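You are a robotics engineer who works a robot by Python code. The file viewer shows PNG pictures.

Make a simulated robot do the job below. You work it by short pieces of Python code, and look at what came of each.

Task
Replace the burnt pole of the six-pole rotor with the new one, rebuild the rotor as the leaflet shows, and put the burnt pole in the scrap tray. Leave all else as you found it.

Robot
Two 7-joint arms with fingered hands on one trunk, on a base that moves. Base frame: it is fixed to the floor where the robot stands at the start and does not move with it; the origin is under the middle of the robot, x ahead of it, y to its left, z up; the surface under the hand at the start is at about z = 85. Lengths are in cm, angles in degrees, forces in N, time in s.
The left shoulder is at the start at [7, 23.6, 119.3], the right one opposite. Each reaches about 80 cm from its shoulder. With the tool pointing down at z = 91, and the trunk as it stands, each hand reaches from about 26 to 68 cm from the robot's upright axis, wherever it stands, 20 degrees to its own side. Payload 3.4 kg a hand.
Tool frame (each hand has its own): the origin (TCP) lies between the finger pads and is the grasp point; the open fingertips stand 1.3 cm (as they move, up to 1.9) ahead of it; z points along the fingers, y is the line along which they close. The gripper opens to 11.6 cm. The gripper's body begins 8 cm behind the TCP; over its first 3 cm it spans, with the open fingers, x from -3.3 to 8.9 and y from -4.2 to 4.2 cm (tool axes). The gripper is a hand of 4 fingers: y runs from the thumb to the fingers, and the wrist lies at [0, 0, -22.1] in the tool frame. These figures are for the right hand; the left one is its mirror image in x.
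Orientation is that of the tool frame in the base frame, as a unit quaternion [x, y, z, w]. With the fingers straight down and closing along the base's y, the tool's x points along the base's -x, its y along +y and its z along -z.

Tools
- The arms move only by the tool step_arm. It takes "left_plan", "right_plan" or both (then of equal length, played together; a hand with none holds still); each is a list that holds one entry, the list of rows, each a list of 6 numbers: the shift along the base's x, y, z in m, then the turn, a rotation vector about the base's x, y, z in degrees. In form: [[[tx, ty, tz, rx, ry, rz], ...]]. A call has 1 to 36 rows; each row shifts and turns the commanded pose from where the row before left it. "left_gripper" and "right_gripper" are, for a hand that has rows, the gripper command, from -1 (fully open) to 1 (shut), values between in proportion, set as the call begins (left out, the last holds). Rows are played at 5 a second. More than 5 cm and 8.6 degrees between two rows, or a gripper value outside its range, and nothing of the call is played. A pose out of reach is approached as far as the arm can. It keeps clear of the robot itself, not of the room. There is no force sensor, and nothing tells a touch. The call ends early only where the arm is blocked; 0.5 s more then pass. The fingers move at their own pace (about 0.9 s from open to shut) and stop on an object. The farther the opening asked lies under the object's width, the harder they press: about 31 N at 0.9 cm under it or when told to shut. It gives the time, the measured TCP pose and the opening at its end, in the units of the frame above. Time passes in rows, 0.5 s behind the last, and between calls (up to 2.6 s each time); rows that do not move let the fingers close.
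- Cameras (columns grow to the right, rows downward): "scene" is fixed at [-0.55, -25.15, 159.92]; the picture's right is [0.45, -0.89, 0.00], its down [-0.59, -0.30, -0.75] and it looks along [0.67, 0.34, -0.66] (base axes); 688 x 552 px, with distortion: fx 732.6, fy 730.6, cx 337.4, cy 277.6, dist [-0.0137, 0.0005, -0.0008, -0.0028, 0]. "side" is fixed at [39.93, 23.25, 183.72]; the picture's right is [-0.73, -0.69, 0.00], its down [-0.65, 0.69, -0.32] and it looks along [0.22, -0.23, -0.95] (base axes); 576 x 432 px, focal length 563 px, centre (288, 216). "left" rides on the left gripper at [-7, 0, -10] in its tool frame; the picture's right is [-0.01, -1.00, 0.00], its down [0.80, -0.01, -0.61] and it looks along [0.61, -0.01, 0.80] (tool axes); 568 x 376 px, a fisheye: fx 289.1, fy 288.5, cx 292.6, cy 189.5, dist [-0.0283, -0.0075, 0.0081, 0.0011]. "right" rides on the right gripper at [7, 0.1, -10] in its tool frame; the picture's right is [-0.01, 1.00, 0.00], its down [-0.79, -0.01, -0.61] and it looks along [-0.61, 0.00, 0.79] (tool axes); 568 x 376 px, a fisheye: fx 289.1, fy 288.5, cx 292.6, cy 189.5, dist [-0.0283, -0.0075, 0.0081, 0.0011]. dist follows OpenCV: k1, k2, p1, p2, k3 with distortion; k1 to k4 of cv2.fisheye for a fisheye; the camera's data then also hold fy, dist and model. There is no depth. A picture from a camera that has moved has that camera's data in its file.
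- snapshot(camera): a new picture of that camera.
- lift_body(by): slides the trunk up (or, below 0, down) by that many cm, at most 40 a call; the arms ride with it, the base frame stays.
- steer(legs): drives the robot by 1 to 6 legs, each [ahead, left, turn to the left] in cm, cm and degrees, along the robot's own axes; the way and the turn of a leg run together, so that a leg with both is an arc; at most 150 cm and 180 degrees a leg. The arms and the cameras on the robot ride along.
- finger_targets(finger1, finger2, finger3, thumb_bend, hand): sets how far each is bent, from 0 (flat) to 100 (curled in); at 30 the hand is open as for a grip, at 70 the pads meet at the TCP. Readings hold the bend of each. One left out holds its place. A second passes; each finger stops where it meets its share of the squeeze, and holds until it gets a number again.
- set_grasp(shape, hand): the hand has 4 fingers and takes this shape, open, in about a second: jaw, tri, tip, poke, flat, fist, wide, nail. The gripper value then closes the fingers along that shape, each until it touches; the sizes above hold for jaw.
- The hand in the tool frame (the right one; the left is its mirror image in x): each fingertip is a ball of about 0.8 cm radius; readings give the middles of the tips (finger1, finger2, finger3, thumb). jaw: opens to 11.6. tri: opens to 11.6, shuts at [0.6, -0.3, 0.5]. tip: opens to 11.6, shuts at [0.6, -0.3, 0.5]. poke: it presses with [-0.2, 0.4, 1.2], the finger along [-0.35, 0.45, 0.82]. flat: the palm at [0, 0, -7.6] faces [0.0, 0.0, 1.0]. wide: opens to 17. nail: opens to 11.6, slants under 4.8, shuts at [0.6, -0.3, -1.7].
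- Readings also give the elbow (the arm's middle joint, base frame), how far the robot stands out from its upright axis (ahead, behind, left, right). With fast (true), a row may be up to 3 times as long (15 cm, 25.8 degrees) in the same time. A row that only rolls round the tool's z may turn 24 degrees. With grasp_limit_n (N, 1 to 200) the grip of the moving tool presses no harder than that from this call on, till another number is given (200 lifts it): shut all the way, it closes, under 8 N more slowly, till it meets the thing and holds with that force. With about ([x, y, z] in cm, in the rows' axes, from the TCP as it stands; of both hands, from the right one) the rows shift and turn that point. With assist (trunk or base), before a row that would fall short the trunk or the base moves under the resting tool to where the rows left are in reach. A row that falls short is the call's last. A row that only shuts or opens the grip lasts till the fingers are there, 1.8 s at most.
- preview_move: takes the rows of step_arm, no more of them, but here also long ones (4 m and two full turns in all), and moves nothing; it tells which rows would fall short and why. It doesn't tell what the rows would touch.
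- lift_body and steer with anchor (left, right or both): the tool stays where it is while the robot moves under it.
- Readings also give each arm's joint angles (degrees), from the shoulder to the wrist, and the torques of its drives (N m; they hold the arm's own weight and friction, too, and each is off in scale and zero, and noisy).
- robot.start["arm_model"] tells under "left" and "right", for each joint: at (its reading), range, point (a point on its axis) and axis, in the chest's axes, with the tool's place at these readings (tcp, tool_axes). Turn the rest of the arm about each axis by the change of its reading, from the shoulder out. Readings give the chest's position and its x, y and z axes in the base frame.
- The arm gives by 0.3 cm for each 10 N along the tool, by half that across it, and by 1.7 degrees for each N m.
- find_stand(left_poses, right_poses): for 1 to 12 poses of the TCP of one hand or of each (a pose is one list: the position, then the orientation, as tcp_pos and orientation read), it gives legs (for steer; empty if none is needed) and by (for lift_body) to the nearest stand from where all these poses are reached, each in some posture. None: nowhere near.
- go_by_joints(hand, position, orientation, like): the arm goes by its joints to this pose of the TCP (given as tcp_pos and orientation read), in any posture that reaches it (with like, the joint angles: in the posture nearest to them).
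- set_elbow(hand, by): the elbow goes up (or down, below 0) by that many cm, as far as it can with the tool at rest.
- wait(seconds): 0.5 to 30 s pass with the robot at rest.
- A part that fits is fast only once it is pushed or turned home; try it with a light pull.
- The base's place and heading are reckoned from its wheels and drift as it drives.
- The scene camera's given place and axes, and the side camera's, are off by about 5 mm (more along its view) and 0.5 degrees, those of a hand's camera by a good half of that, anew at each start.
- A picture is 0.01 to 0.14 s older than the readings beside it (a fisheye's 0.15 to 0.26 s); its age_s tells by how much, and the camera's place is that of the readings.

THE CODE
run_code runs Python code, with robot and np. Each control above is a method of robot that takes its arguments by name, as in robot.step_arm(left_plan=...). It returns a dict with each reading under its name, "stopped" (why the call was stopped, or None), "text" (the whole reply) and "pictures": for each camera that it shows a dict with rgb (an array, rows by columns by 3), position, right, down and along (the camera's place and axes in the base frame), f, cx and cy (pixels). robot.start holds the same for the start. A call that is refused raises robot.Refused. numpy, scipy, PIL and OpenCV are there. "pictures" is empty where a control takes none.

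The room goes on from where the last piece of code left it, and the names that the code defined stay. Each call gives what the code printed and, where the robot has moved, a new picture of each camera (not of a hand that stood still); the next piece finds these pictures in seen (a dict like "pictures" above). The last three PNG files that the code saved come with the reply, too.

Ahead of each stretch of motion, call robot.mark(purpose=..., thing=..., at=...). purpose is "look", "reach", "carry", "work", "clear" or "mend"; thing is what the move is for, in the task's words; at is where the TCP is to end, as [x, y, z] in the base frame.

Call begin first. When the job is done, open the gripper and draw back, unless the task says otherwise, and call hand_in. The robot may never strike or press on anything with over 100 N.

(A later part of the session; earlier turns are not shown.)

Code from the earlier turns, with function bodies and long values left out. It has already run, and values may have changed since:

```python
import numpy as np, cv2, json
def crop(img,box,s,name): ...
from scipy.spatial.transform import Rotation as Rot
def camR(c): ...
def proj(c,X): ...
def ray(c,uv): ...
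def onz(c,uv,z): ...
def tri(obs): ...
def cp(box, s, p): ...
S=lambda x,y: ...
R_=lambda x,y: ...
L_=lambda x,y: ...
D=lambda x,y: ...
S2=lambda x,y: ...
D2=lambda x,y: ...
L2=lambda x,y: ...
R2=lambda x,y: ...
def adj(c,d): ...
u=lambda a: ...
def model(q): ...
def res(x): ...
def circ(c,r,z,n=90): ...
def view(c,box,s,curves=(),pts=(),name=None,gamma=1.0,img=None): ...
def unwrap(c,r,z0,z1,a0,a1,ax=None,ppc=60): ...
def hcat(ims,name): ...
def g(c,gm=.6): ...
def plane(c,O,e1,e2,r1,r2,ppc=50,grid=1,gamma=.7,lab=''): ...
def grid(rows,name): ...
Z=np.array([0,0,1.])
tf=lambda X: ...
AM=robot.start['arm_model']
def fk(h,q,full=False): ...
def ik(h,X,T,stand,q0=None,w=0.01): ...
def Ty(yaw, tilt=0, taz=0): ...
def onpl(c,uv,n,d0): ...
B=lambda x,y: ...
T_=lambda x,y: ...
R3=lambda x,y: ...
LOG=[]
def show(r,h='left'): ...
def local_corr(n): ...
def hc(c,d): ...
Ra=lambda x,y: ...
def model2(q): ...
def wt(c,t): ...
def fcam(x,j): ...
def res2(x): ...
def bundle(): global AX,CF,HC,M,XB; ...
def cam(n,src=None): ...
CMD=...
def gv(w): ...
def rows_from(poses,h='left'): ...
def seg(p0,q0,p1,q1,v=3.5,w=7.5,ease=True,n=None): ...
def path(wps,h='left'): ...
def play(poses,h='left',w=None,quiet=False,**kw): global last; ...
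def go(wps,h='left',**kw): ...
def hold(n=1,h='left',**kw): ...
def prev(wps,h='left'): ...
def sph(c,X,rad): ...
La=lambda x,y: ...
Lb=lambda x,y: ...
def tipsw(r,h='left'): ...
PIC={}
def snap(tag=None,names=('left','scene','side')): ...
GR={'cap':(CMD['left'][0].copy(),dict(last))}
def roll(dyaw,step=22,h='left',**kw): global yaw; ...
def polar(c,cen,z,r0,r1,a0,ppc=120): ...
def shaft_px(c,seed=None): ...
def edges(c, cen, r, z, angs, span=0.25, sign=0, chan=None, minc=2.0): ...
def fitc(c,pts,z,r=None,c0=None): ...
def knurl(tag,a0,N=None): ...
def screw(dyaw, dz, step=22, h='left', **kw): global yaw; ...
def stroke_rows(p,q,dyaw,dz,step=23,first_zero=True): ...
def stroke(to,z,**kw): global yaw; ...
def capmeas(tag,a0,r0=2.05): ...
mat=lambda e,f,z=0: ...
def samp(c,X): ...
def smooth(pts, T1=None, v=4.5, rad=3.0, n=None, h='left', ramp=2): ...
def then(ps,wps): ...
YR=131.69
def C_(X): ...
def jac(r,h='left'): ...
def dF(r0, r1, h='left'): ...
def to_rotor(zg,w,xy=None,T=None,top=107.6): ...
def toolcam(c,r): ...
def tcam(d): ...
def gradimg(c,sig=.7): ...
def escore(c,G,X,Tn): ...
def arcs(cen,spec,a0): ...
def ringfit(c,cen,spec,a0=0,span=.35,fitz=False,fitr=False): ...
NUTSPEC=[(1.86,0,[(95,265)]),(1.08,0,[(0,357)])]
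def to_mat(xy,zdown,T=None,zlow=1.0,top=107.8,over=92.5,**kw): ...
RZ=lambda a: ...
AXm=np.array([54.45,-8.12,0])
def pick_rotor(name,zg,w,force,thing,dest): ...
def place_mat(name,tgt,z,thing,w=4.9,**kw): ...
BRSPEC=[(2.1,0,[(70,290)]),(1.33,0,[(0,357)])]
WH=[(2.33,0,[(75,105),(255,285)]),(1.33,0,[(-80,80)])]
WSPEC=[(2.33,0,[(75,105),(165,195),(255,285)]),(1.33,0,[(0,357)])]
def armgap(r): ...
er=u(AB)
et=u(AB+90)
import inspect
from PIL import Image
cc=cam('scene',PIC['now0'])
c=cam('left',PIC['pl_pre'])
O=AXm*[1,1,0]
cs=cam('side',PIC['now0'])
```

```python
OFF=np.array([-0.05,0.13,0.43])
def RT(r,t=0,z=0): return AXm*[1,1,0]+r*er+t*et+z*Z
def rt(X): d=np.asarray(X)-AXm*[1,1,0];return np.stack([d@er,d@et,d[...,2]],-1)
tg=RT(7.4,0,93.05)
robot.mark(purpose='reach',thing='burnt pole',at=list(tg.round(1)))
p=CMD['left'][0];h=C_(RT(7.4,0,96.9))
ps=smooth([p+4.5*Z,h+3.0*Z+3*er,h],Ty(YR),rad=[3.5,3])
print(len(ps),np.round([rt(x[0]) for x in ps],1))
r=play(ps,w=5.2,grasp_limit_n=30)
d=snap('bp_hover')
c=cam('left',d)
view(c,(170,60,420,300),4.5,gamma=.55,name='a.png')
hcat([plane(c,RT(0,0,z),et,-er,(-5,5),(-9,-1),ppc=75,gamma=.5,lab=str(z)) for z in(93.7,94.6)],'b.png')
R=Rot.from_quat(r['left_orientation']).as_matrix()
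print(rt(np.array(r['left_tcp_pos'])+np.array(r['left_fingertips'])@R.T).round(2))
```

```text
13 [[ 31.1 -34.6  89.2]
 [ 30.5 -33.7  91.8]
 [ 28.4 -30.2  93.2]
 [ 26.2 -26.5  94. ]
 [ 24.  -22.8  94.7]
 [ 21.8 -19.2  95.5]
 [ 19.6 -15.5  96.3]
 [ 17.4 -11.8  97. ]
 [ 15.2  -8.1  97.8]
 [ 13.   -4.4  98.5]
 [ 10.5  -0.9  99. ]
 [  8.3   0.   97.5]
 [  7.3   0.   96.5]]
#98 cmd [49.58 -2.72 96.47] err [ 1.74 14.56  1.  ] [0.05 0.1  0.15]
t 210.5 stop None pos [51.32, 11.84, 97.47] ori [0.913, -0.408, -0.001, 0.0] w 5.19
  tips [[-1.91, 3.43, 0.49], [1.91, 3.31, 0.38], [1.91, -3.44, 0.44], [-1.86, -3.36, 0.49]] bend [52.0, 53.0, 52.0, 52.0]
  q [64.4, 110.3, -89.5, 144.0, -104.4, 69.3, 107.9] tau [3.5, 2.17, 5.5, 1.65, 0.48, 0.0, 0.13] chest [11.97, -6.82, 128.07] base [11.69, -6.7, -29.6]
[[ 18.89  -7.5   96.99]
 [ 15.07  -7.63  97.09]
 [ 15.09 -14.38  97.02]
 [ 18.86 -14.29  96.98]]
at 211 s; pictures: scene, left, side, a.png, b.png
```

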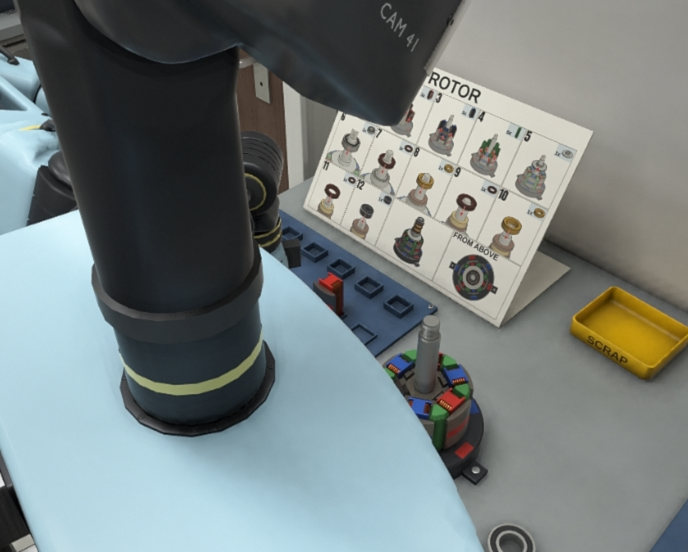

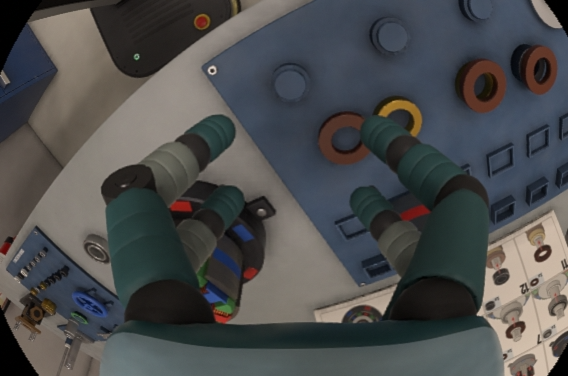

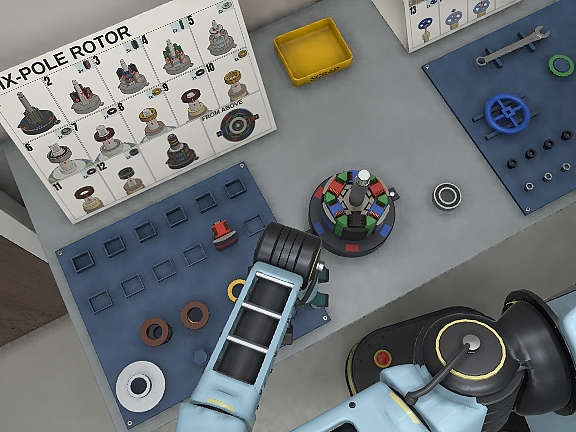

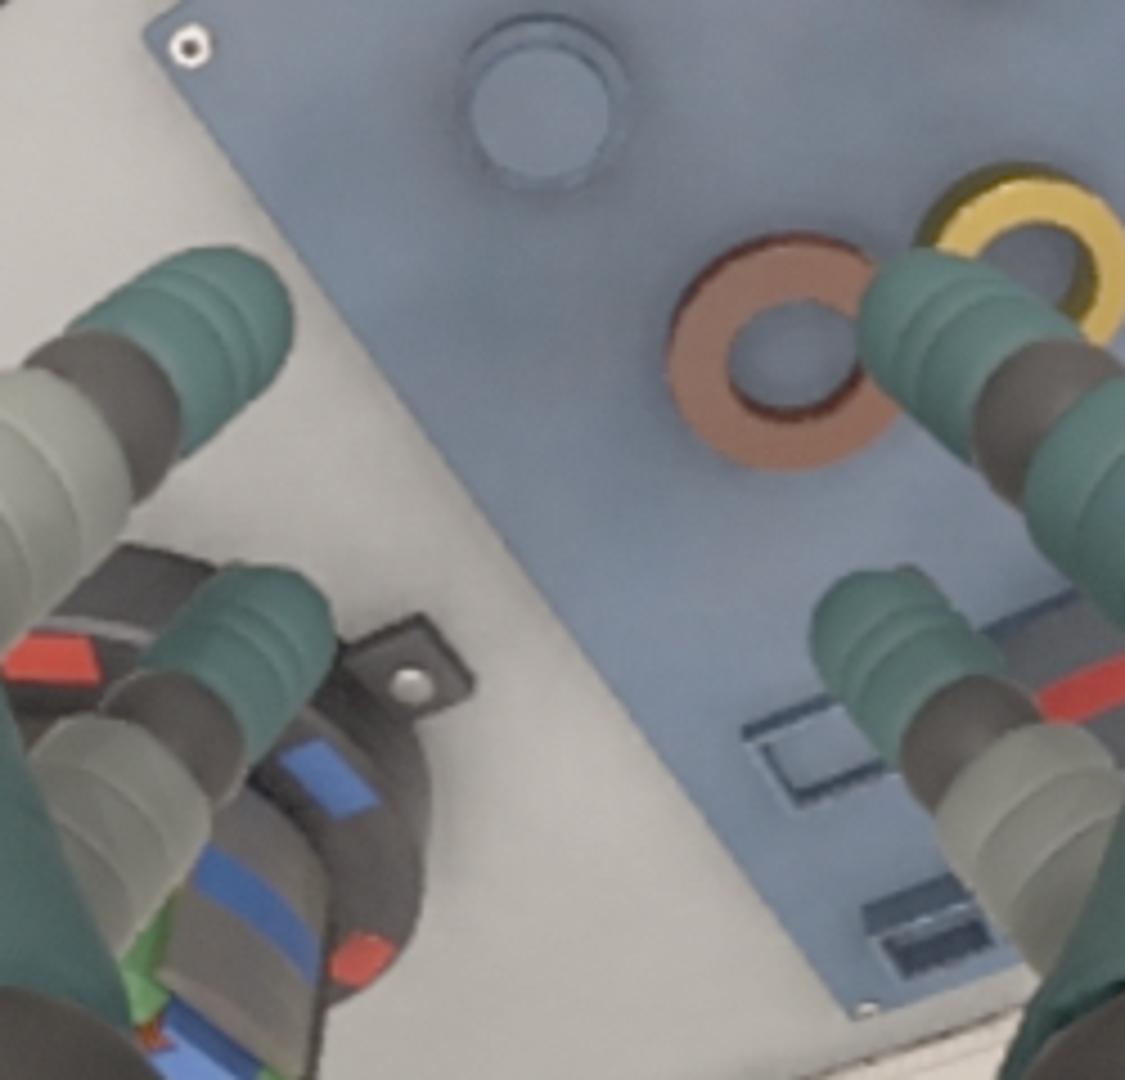

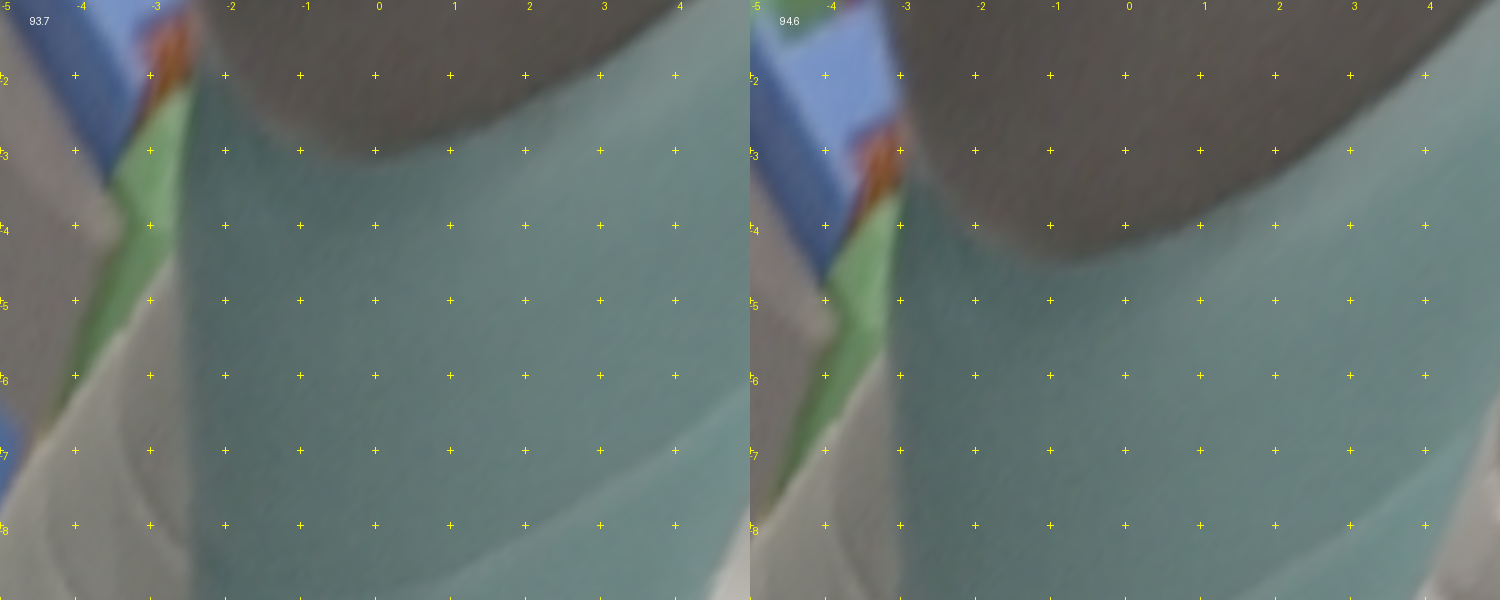

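```python
print(last['text'])
print(AM['left']['range'])
st=(11.69,-6.7,-29.6,128.3)
q=np.array(last['left_joint angles'])
for X in [RT(7.4,0,96.9),RT(7.4,0,93),RT(7.4,0,101),RT(0,0,97)]:
    for yw in (YR,):
        qq,e=ik('left',X,Ty(yw),st,q);print(X.round(1),qq.round(0),round(e,2))
for l in LOG[-12:]:
    print(np.round(l[3]['left_tcp_pos'],1),l[3]['left_joint angles'],l[3]['left_elbow'],l[3]['chest position'])
```

```text
time: 210.5
left_tcp_pos: [51.32, 11.84, 97.47]
left_orientation: [0.913, -0.408, -0.001, 0.0]
left_gripper_width: 5.19
left_shape: jaw
left_bend: [52.0, 53.0, 52.0, 52.0]
left_fingertips: [[-1.91, 3.43, 0.49], [1.91, 3.31, 0.38], [1.91, -3.44, 0.44], [-1.86, -3.36, 0.49]]
left_joint angles: [64.4, 110.3, -89.5, 144.0, -104.4, 69.3, 107.9]
left_joint torques: [3.5, 2.17, 5.5, 1.65, 0.48, 0.0, 0.13]
left_elbow: [37.76, 36.64, 131.23]
left hand out of reach, approached as far as the arm can: row 9 (row 9: joint 4 at its end (1 is at the shoulder); short by 3.1 cm and 0.0 degrees)
right_tcp_pos: [33.39, -41.64, 118.43]
right_orientation: [0.256, 0.967, 0.001, -0.001]
right_gripper_width: 11.59
right_shape: jaw
right_bend: [30.0, 30.0, 30.0, 30.0]
right_fingertips: [[1.87, 6.6, 0.48], [-1.98, 6.62, 0.53], [-1.87, -6.61, 0.53], [1.89, -6.51, 0.47]]
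right_joint angles: [-24.7, 130.6, 44.1, 125.0, 126.8, -78.9, -34.8]
right_joint torques: [7.83, 3.92, 4.11, -3.05, 0.01, -0.12, -0.04]
right_elbow: [5.18, -52.49, 144.59]
left joints allow a turn about the tool's z of: [280.0, -60.0]
trunk travel left (down, up): [-78.9, 15.1]
robot x, y, heading: [11.69, -6.7, -29.6]
stands out: [41.1, 26.3, 56.7, 50.4]
chest position: [11.97, -6.82, 128.07]
chest axes: [[0.869, -0.4948, -0.0012], [0.4948, 0.869, -0.0006], [0.0013, 0.0, 1.0]]
[[-66.0, 170.0], [-23.0, 147.0], [-147.0, 147.0], [2.0, 144.0], [-164.0, 164.0], [-115.0, 115.0], [-172.0, 172.0]]
[49.5 -2.6 96.9] [  62.   72.  -82.  139. -110.   84.  138.] 0.0
[49.5 -2.6 93. ] [  51.   70.  -79.  135. -118.   81.  137.] 0.0
[ 49.5  -2.6 101. ] [  74.   74.  -86.  141. -102.   86.  139.] 0.0
[54.4 -8.1 97. ] [  75.   59.  -92.  123. -104.   82.  136.] 0.0
[ 44.1 -23.1  86.7] [59.7, 22.0, -93.4, 101.5, -120.7, 81.8, 154.1] [53.1, 5.5, 114.71] [11.96, -6.99, 128.33]
[ 44.  -23.2  86.6] [59.6, 21.9, -93.6, 101.2, -120.9, 81.6, 154.0] [52.76, 5.58, 114.9] [11.96, -6.99, 128.33]
[ 44.  -23.   86.5] [59.5, 21.9, -93.6, 101.3, -121.0, 81.5, 154.0] [52.63, 5.64, 114.86] [11.94, -7.0, 128.33]
[ 44.2 -23.1  86.6] [59.6, 22.0, -93.5, 101.3, -120.9, 81.6, 153.9] [52.77, 5.57, 114.58] [11.96, -6.98, 128.33]
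[ 54.7  -8.1 101.1] [68.8, 61.2, -77.2, 126.3, -101.6, 91.2, 135.3] [53.42, 22.45, 123.46] [11.97, -6.91, 128.33]
[54.6 -8.2 97.2] [64.5, 60.0, -80.1, 124.1, -107.2, 86.8, 134.9] [53.02, 22.4, 121.95] [11.97, -6.91, 128.33]
[54.5 -8.2 97.2] [64.5, 60.0, -80.1, 124.2, -107.2, 86.9, 135.0] [53.02, 22.4, 121.95] [11.98, -6.91, 128.33]
[54.6 -8.3 98. ] [65.3, 60.3, -79.3, 124.6, -106.1, 87.8, 134.9] [53.33, 22.45, 122.15] [11.95, -6.91, 128.33]
[59.4 38.5 89.9] [69.6, 113.5, -109.7, 91.9, -81.3, 51.7, 45.2] [35.57, 36.8, 130.58] [12.04, -6.7, 128.46]
[59.6 38.4 87.8] [69.3, 110.5, -112.9, 89.3, -79.7, 48.2, 44.7] [36.62, 36.96, 130.04] [12.0, -6.74, 128.46]
[59.8 38.3 88.1] [69.2, 110.8, -112.4, 89.8, -80.1, 48.6, 45.1] [36.35, 37.04, 130.14] [12.05, -6.72, 128.46]
[51.3 11.8 97.5] [64.4, 110.3, -89.5, 144.0, -104.4, 69.3, 107.9] [37.76, 36.64, 131.23] [11.97, -6.82, 128.07]
at 211 s; pictures: none, as the robot has not moved
```

```python
print(robot.preview_move(left_plan=[[[0,0,0,0,0,0]]])['text'])
rr=robot.preview_move(left_plan=[[[0,0,0,0,0,0]]]);print({k:v for k,v in rr.items() if k!='text'})
print(LOG[-1][1], ps[8][0], ps[7][0])
CMD['left']=[np.array(last['left_tcp_pos'])-OFF,CMD['left'][1]]
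h=C_(RT(7.4,0,96.9))
ps2=smooth([np.array([53.8,5.5,97.6]),np.array([51.5,-0.5,97.6]),h],Ty(YR),rad=[3,2],v=4)
print(np.round([x[0] for x in ps2],1))
print(robot.preview_move(left_plan=[rows_from(ps2+[(h-4*Z,ps2[-1][1]),(h,ps2[-1][1]),(h+4*Z,ps2[-1][1])],'left')])['text'])
```

```text
every row is in reach
left fingertips at the last pose, as now bent (base frame): [[47.6, 10.8, 97.0], [50.2, 8.1, 97.1], [55.2, 12.5, 97.0], [52.7, 15.3, 96.9]]
{'stopped': None, 'every row is in reach': '', 'left fingertips at the last pose, as now bent (base frame)': [[47.6, 10.8, 97.0], [50.2, 8.1, 97.1], [55.2, 12.5, 97.0], [52.7, 15.3, 96.9]], 'pictures': {}}
[49.57876523 -2.72356821 96.47      ] [50.42795621  8.60144141 97.78054901] [51.70974146 12.69542485 97.01919336]
[[51.9 10.5 97.2]
 [52.8  8.  97.4]
 [53.1  4.1 97.6]
 [51.8  0.4 97.5]
 [50.4 -1.8 96.9]
 [49.6 -2.7 96.5]]
every row is in reach
left fingertips at the last pose, as now bent (base frame): [[45.8, -3.6, 100.4], [48.4, -6.4, 100.5], [53.4, -1.9, 100.5], [50.9, 0.9, 100.4]]
at 211 s; pictures: scene, side
```

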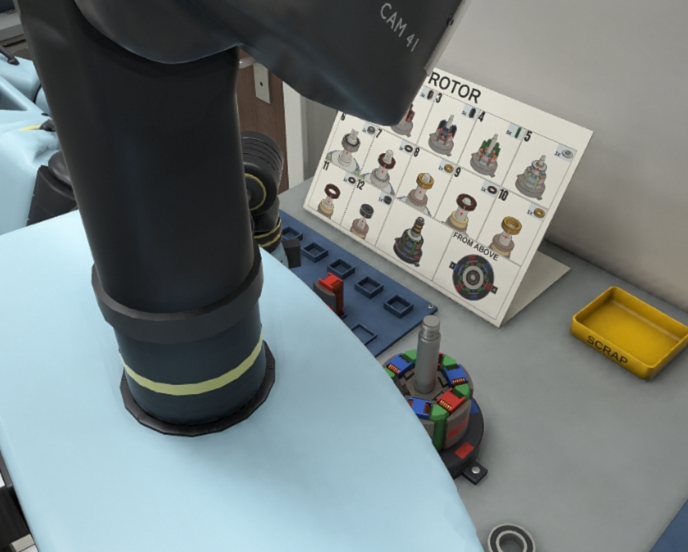

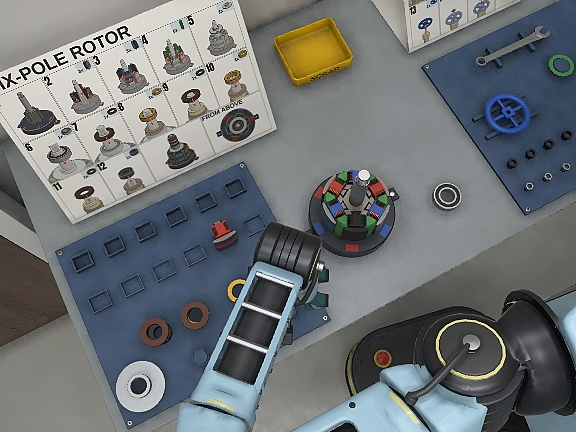

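```python
_src=inspect.getsource(play).replace("if r['stopped']: print(r['text']);raise RuntimeError('stopped')","if r['stopped'] or 'out of reach' in r['text']: print(r['text']);raise RuntimeError('stopped')")
exec(_src)
robot.mark(purpose='reach',thing='burnt pole',at=list(tg.round(1)))
r=play(ps2)
d=snap('bp_hover')
c=cam('left',d)
view(c,(170,100,420,330),4.5,gamma=.55,name='a.png')
hcat([plane(c,RT(0,0,z),et,-er,(-5,5),(-9,-1),ppc=75,gamma=.5,lab=str(z)) for z in(93.7,94.6)],'b.png')
def tipsw(r):
    R=Rot.from_quat(r['left_orientation']).as_matrix()
    return np.array(r['left_tcp_pos'])+np.array(r['left_fingertips'])@R.T
print(rt(tipsw(r)).round(2))
```

```text
#99 cmd [49.58 -2.72 96.47] err [0.05 0.11 0.36] [0.05 0.1  0.15]
t 213.0 stop None pos [49.63, -2.61, 96.83] ori [0.913, -0.408, -0.001, 0.0] w 5.19
  tips [[-1.91, 3.43, 0.49], [1.91, 3.31, 0.38], [1.91, -3.44, 0.44], [-1.86, -3.36, 0.49]] bend [52.0, 53.0, 52.0, 52.0]
  q [66.6, 73.4, -88.0, 139.5, -109.9, 82.0, 138.8] tau [8.28, 1.08, 6.42, 2.54, 0.29, 0.05, 0.07] chest [11.93, -6.9, 128.14] base [11.69, -6.7, -29.6]
[[ 9.22  3.37 96.35]
 [ 5.4   3.24 96.45]
 [ 5.42 -3.51 96.38]
 [ 9.19 -3.42 96.34]]
at 213 s; pictures: scene, left, side, a.png, b.png
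```

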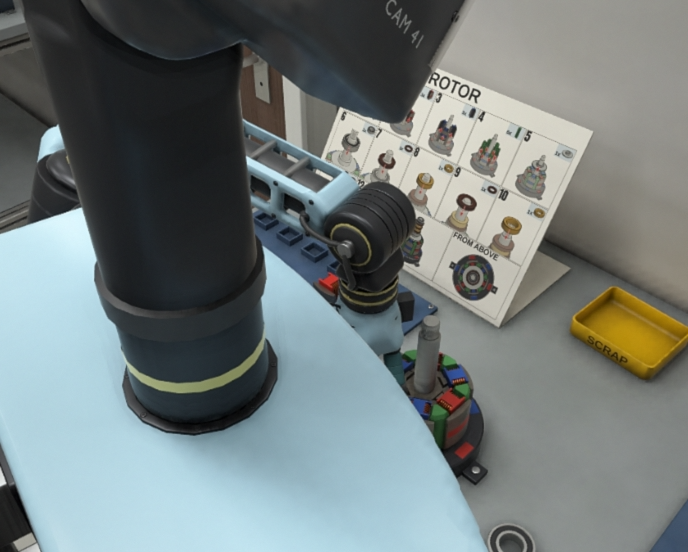

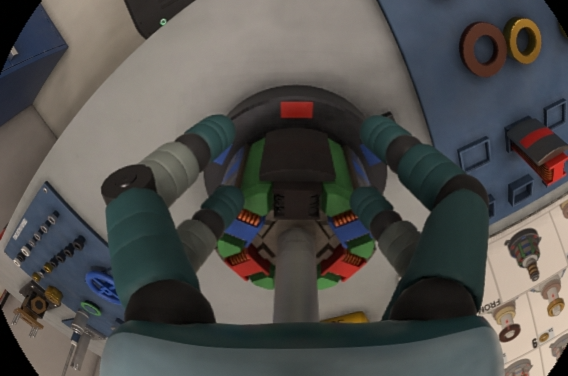

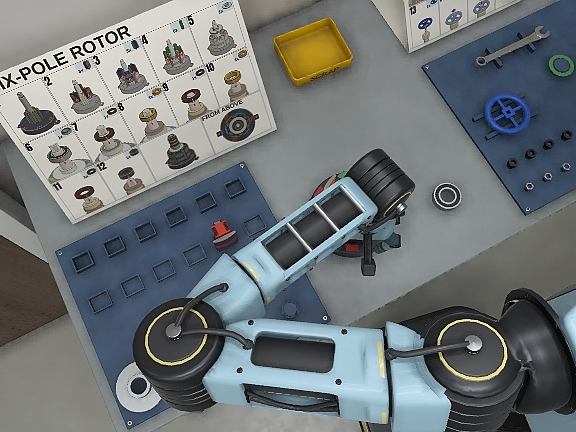

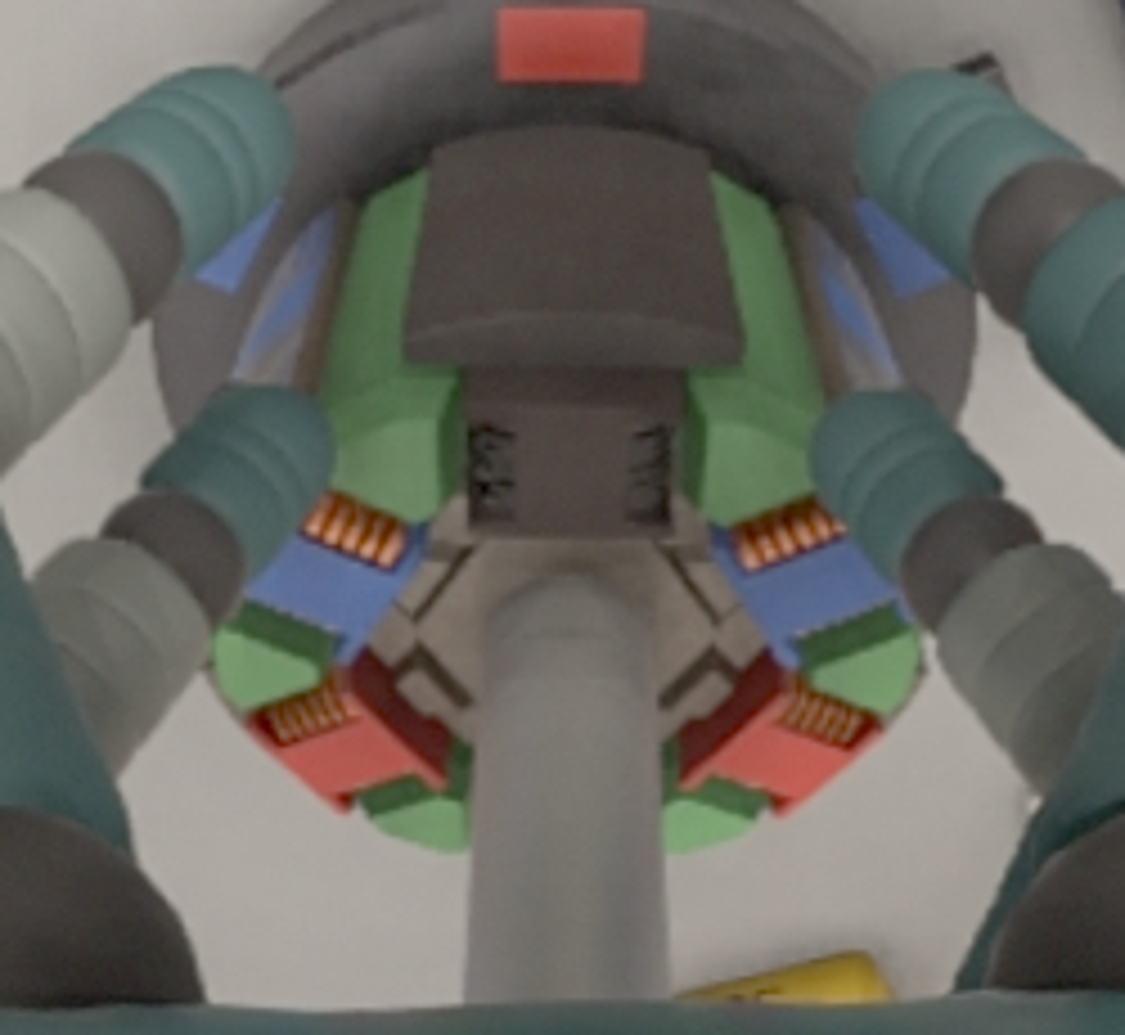

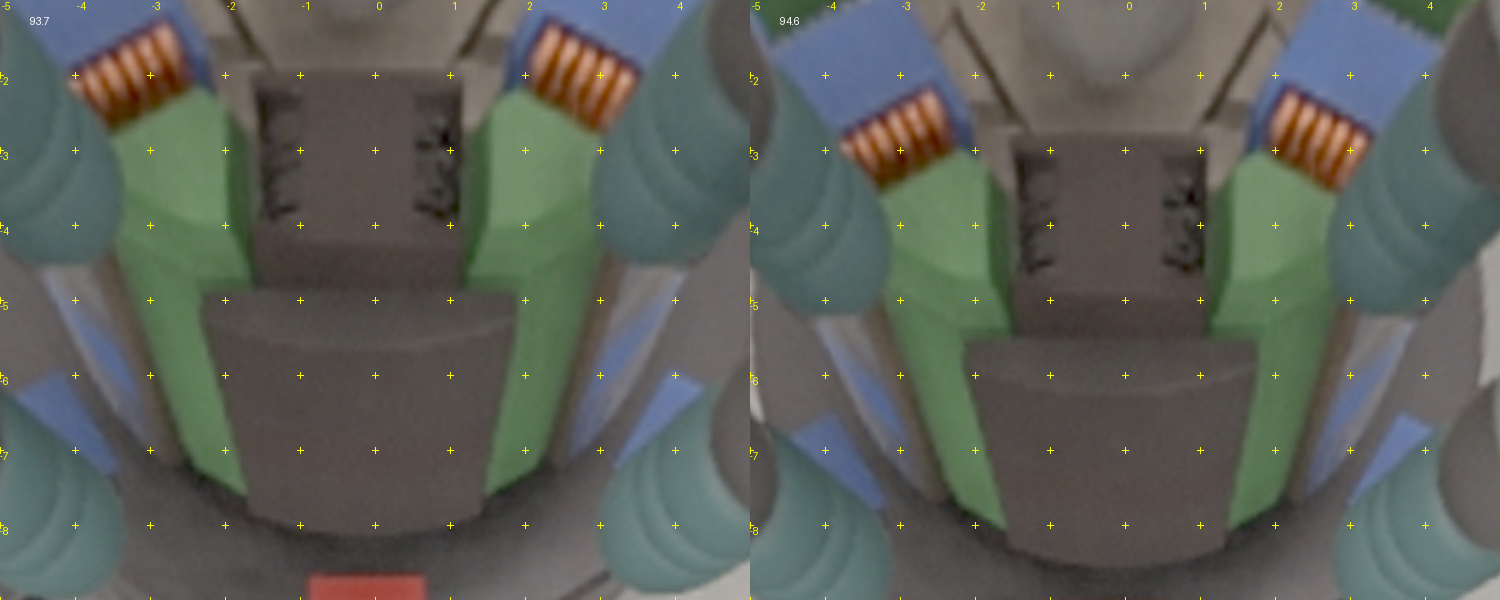

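```python
def sph(c,X,r,n=40):
    d=X-np.array(c['position']);d/=np.linalg.norm(d);a=np.cross(d,[0.3,0.2,1]);a/=np.linalg.norm(a);b=np.cross(d,a)
    t=np.linspace(0,2*np.pi,n);return X+r*(np.cos(t)[:,None]*a+np.sin(t)[:,None]*b)
c=cam('left',PIC['bp_hover'])
im0=view(c,(200,130,400,260),4,gamma=.55,curves=[sph(c,X,.8) for X in tipsw(last)])
r0=last
tgt=CMD['left'][0]+0.06*er;tgt[2]=93.05-0.38
r=go([(tgt,None,dict(v=1.3,ease=True))]);print(dF(r0,r))
d=snap('bp_pre');c=cam('left',d)
im1=view(c,(200,130,400,260),4,gamma=.55,curves=[sph(c,X,.8) for X in tipsw(last)])
hcat([im0,im1],'b.png')
view(c,(200,110,400,290),6,gamma=.55,name='a.png')
print(rt(tipsw(r)).round(2))
```

```text
#100 cmd [49.54 -2.68 92.67] err [-0.01 -0.03  0.46] [0.05 0.1  0.15]
t 214.3 stop None pos [49.53, -2.71, 93.13] ori [0.913, -0.408, -0.001, 0.0] w 5.19
  tips [[-1.91, 3.43, 0.49], [1.91, 3.31, 0.38], [1.91, -3.44, 0.44], [-1.86, -3.36, 0.49]] bend [52.0, 53.0, 52.0, 52.0]
  q [62.2, 71.1, -90.9, 136.0, -116.1, 78.1, 139.1] tau [8.35, 2.02, 5.53, 3.69, 0.31, 0.0, 0.19] chest [11.92, -6.9, 128.14] base [11.69, -6.7, -29.6]
[-0.6  0.4 -0.1]
[[ 9.21  3.51 92.65]
 [ 5.39  3.38 92.75]
 [ 5.41 -3.37 92.68]
 [ 9.18 -3.28 92.64]]
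at 214 s; pictures: scene, left, side, b.png, a.png
```

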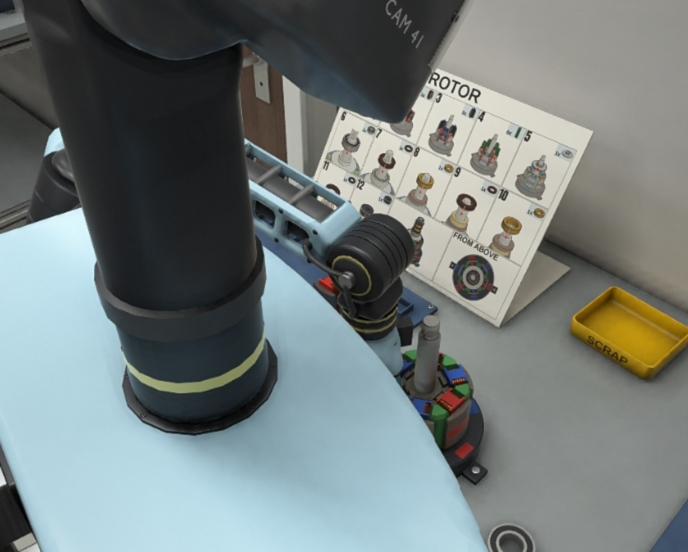

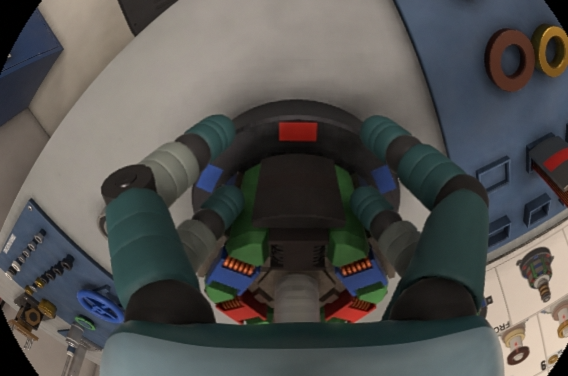

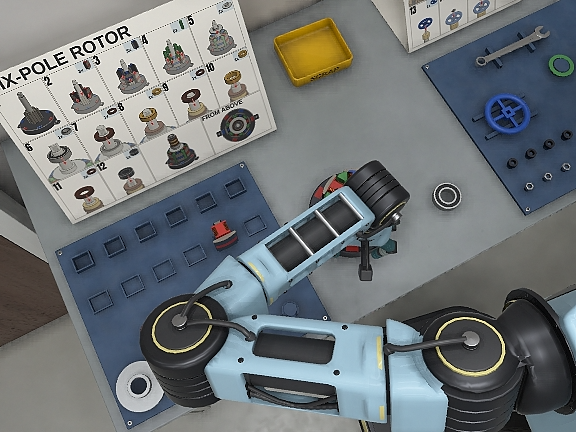

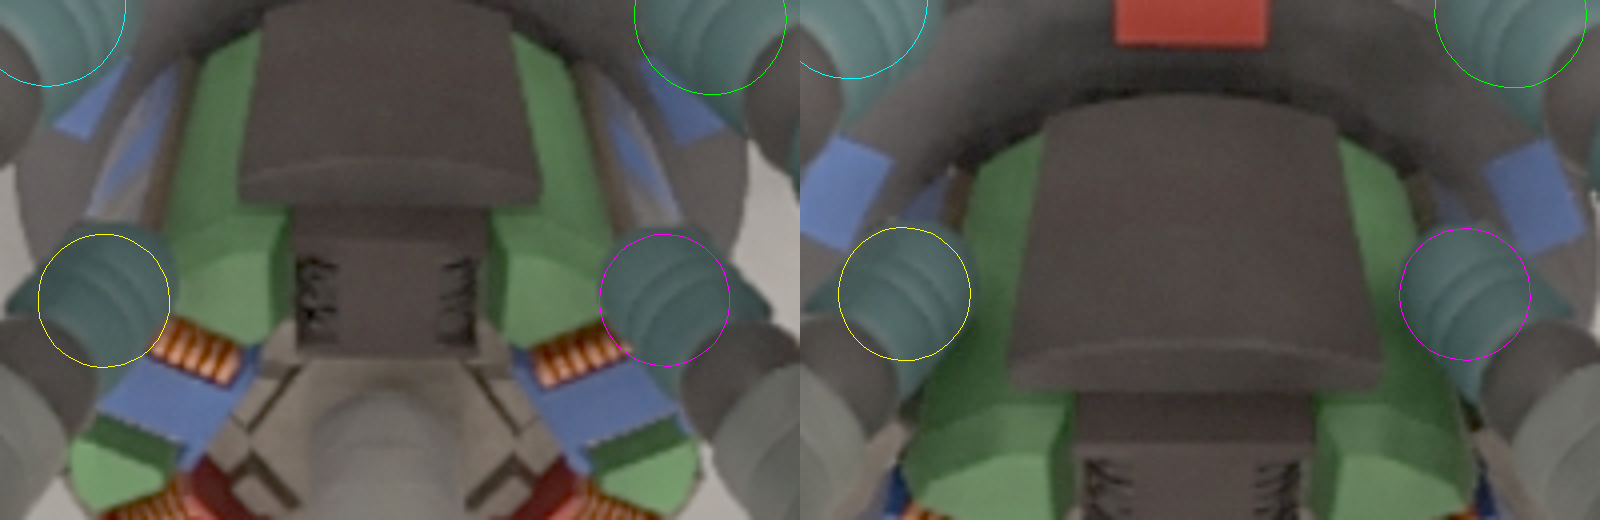

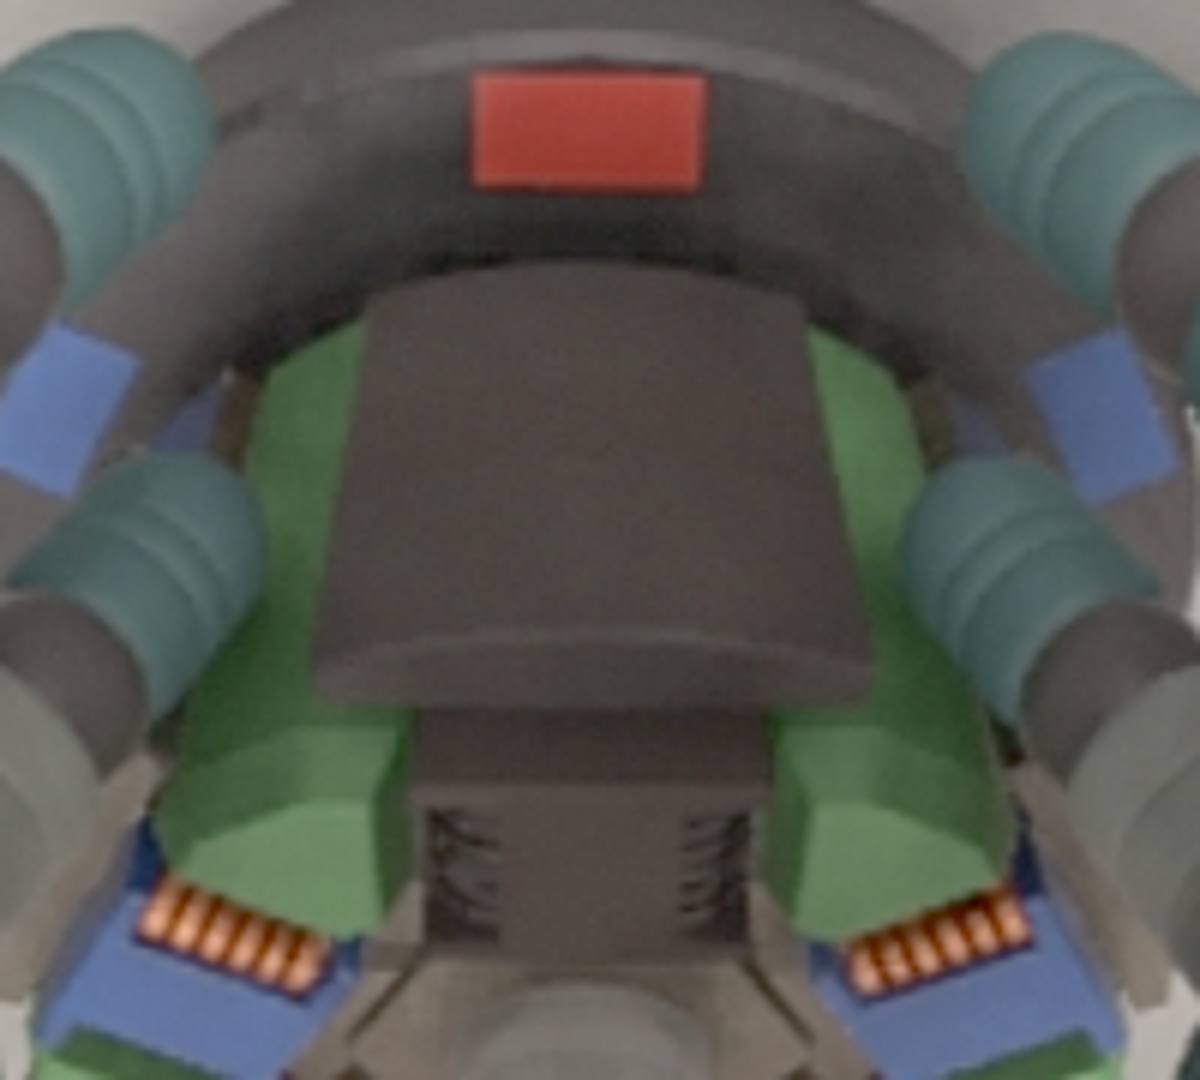

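```python
r0=last
def ft(**kw):
    global last
    r=robot.finger_targets(hand='left',**kw);last=r;LOG.append(('left',CMD['left'][0].copy(),CMD['left'][1],{k:v for k,v in r.items() if k!='pictures'},{}));show(r,'left');return r
r=ft(finger2=70,finger3=70);print(dF(r0,r));print([l for l in r['text'].split('\n') if 'left' in l and ':' in l and not l.startswith('left_')])
d=snap('bp_grip');c=cam('left',d);GR['bp']=(CMD['left'][0].copy(),dict(last))
view(c,(200,110,400,290),6,gamma=.55,name='a.png')
print(rt(tipsw(r)).round(2))
```

```text
t 215.3 stop None pos [49.55, -2.66, 93.19] ori [0.913, -0.408, 0.0, 0.001] w 5.28
  tips [[-1.91, 3.43, 0.49], [1.91, 2.58, 0.92], [1.86, -2.8, 0.91], [-1.86, -3.36, 0.49]] bend [52.0, 57.0, 55.0, 52.0]
  q [62.2, 71.2, -90.8, 136.1, -116.1, 78.1, 139.2] tau [8.7, 2.26, 5.28, 2.99, 0.33, -0.07, 0.08] chest [11.88, -6.89, 128.15] base [11.69, -6.7, -29.6]
[ 0.5 -0.2 -1.2]
['trunk travel left (down, up): [-78.9, 15.1]']
[[ 9.24  3.46 92.7 ]
 [ 5.42  2.6  92.28]
 [ 5.48 -2.78 92.28]
 [ 9.21 -3.33 92.69]]
at 215 s; pictures: scene, side, a.png
```

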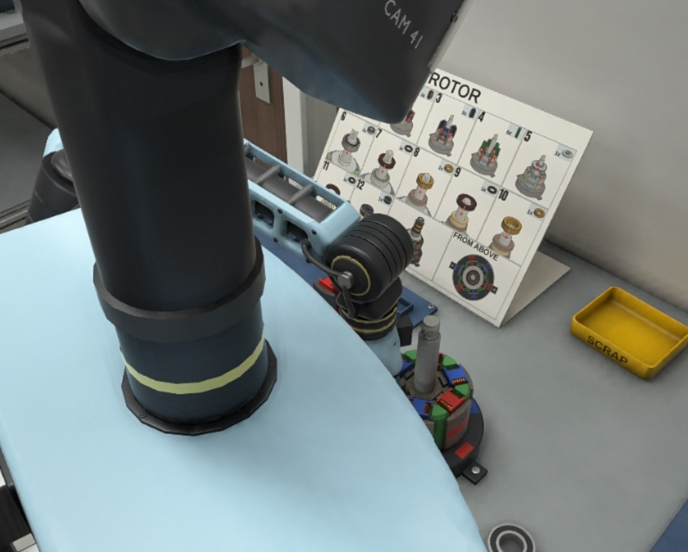

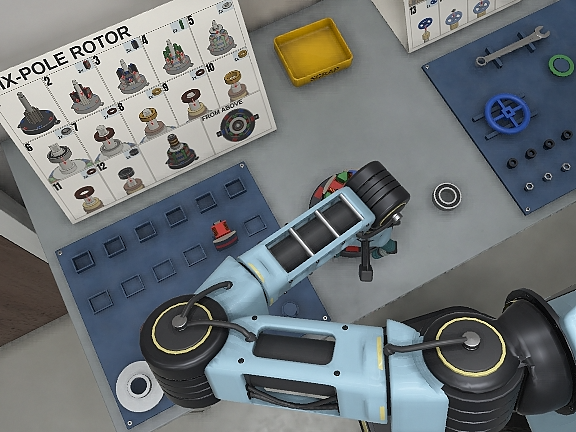

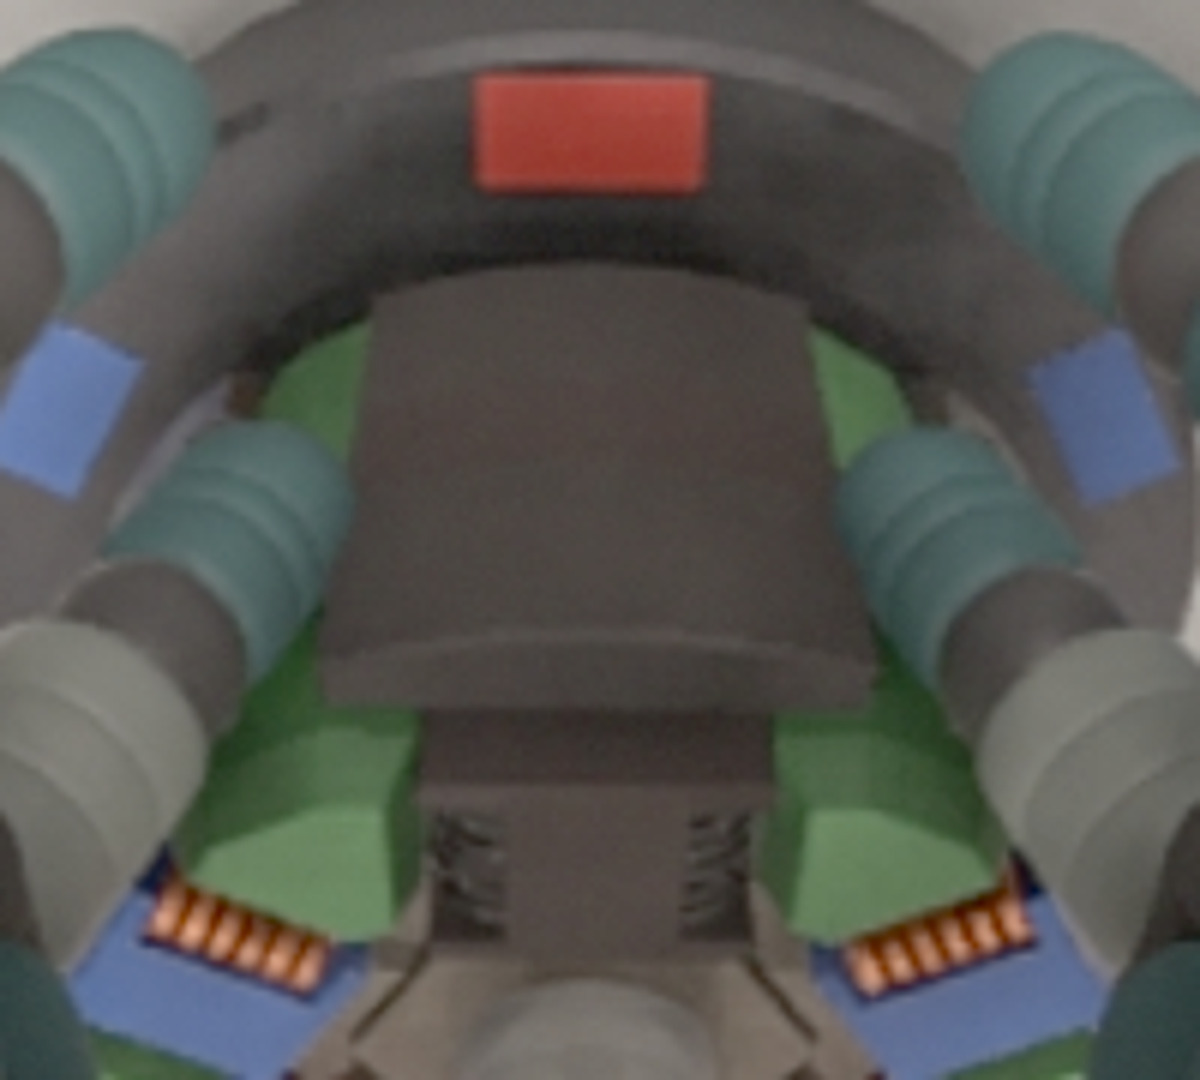

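```python
robot.mark(purpose='work',thing='burnt pole',at=list(RT(7.35,0,100.8).round(1)))
r0=last
r=go([(CMD['left'][0]+1.0*Z,None,dict(n=3,ease=False))]);print(dF(r0,r))
d=snap('bp_up');c=cam('left',d)
view(c,(200,110,400,290),6,gamma=.55,name='a.png')
hcat([view(cam('scene',PIC[x]),(375,320,485,450),6,gamma=.7) for x in('bp_grip','bp_up')],'b.png')
print(rt(tipsw(r)).round(2))
```

```text
#102 cmd [49.54 -2.68 93.67] err [ 0.1  -0.05  0.12] [0.09 0.21 0.15]
t 216.3 stop None pos [49.64, -2.73, 93.79] ori [0.913, -0.408, -0.002, 0.0] w 5.28
  tips [[-1.91, 3.43, 0.49], [1.91, 2.58, 0.92], [1.86, -2.8, 0.91], [-1.86, -3.36, 0.49]] bend [52.0, 56.0, 55.0, 52.0]
  q [62.9, 71.6, -90.0, 136.8, -114.8, 79.0, 139.1] tau [10.92, 0.78, 7.79, 2.92, 0.11, -0.09, 0.08] chest [11.94, -6.88, 128.14] base [11.69, -6.7, -29.6]
[ 1.  -1.   7.7]
[[ 9.13  3.44 93.31]
 [ 5.31  2.58 92.87]
 [ 5.38 -2.8  92.87]
 [ 9.1  -3.35 93.3 ]]
at 216 s; pictures: scene, left, side, a.png, b.png
```

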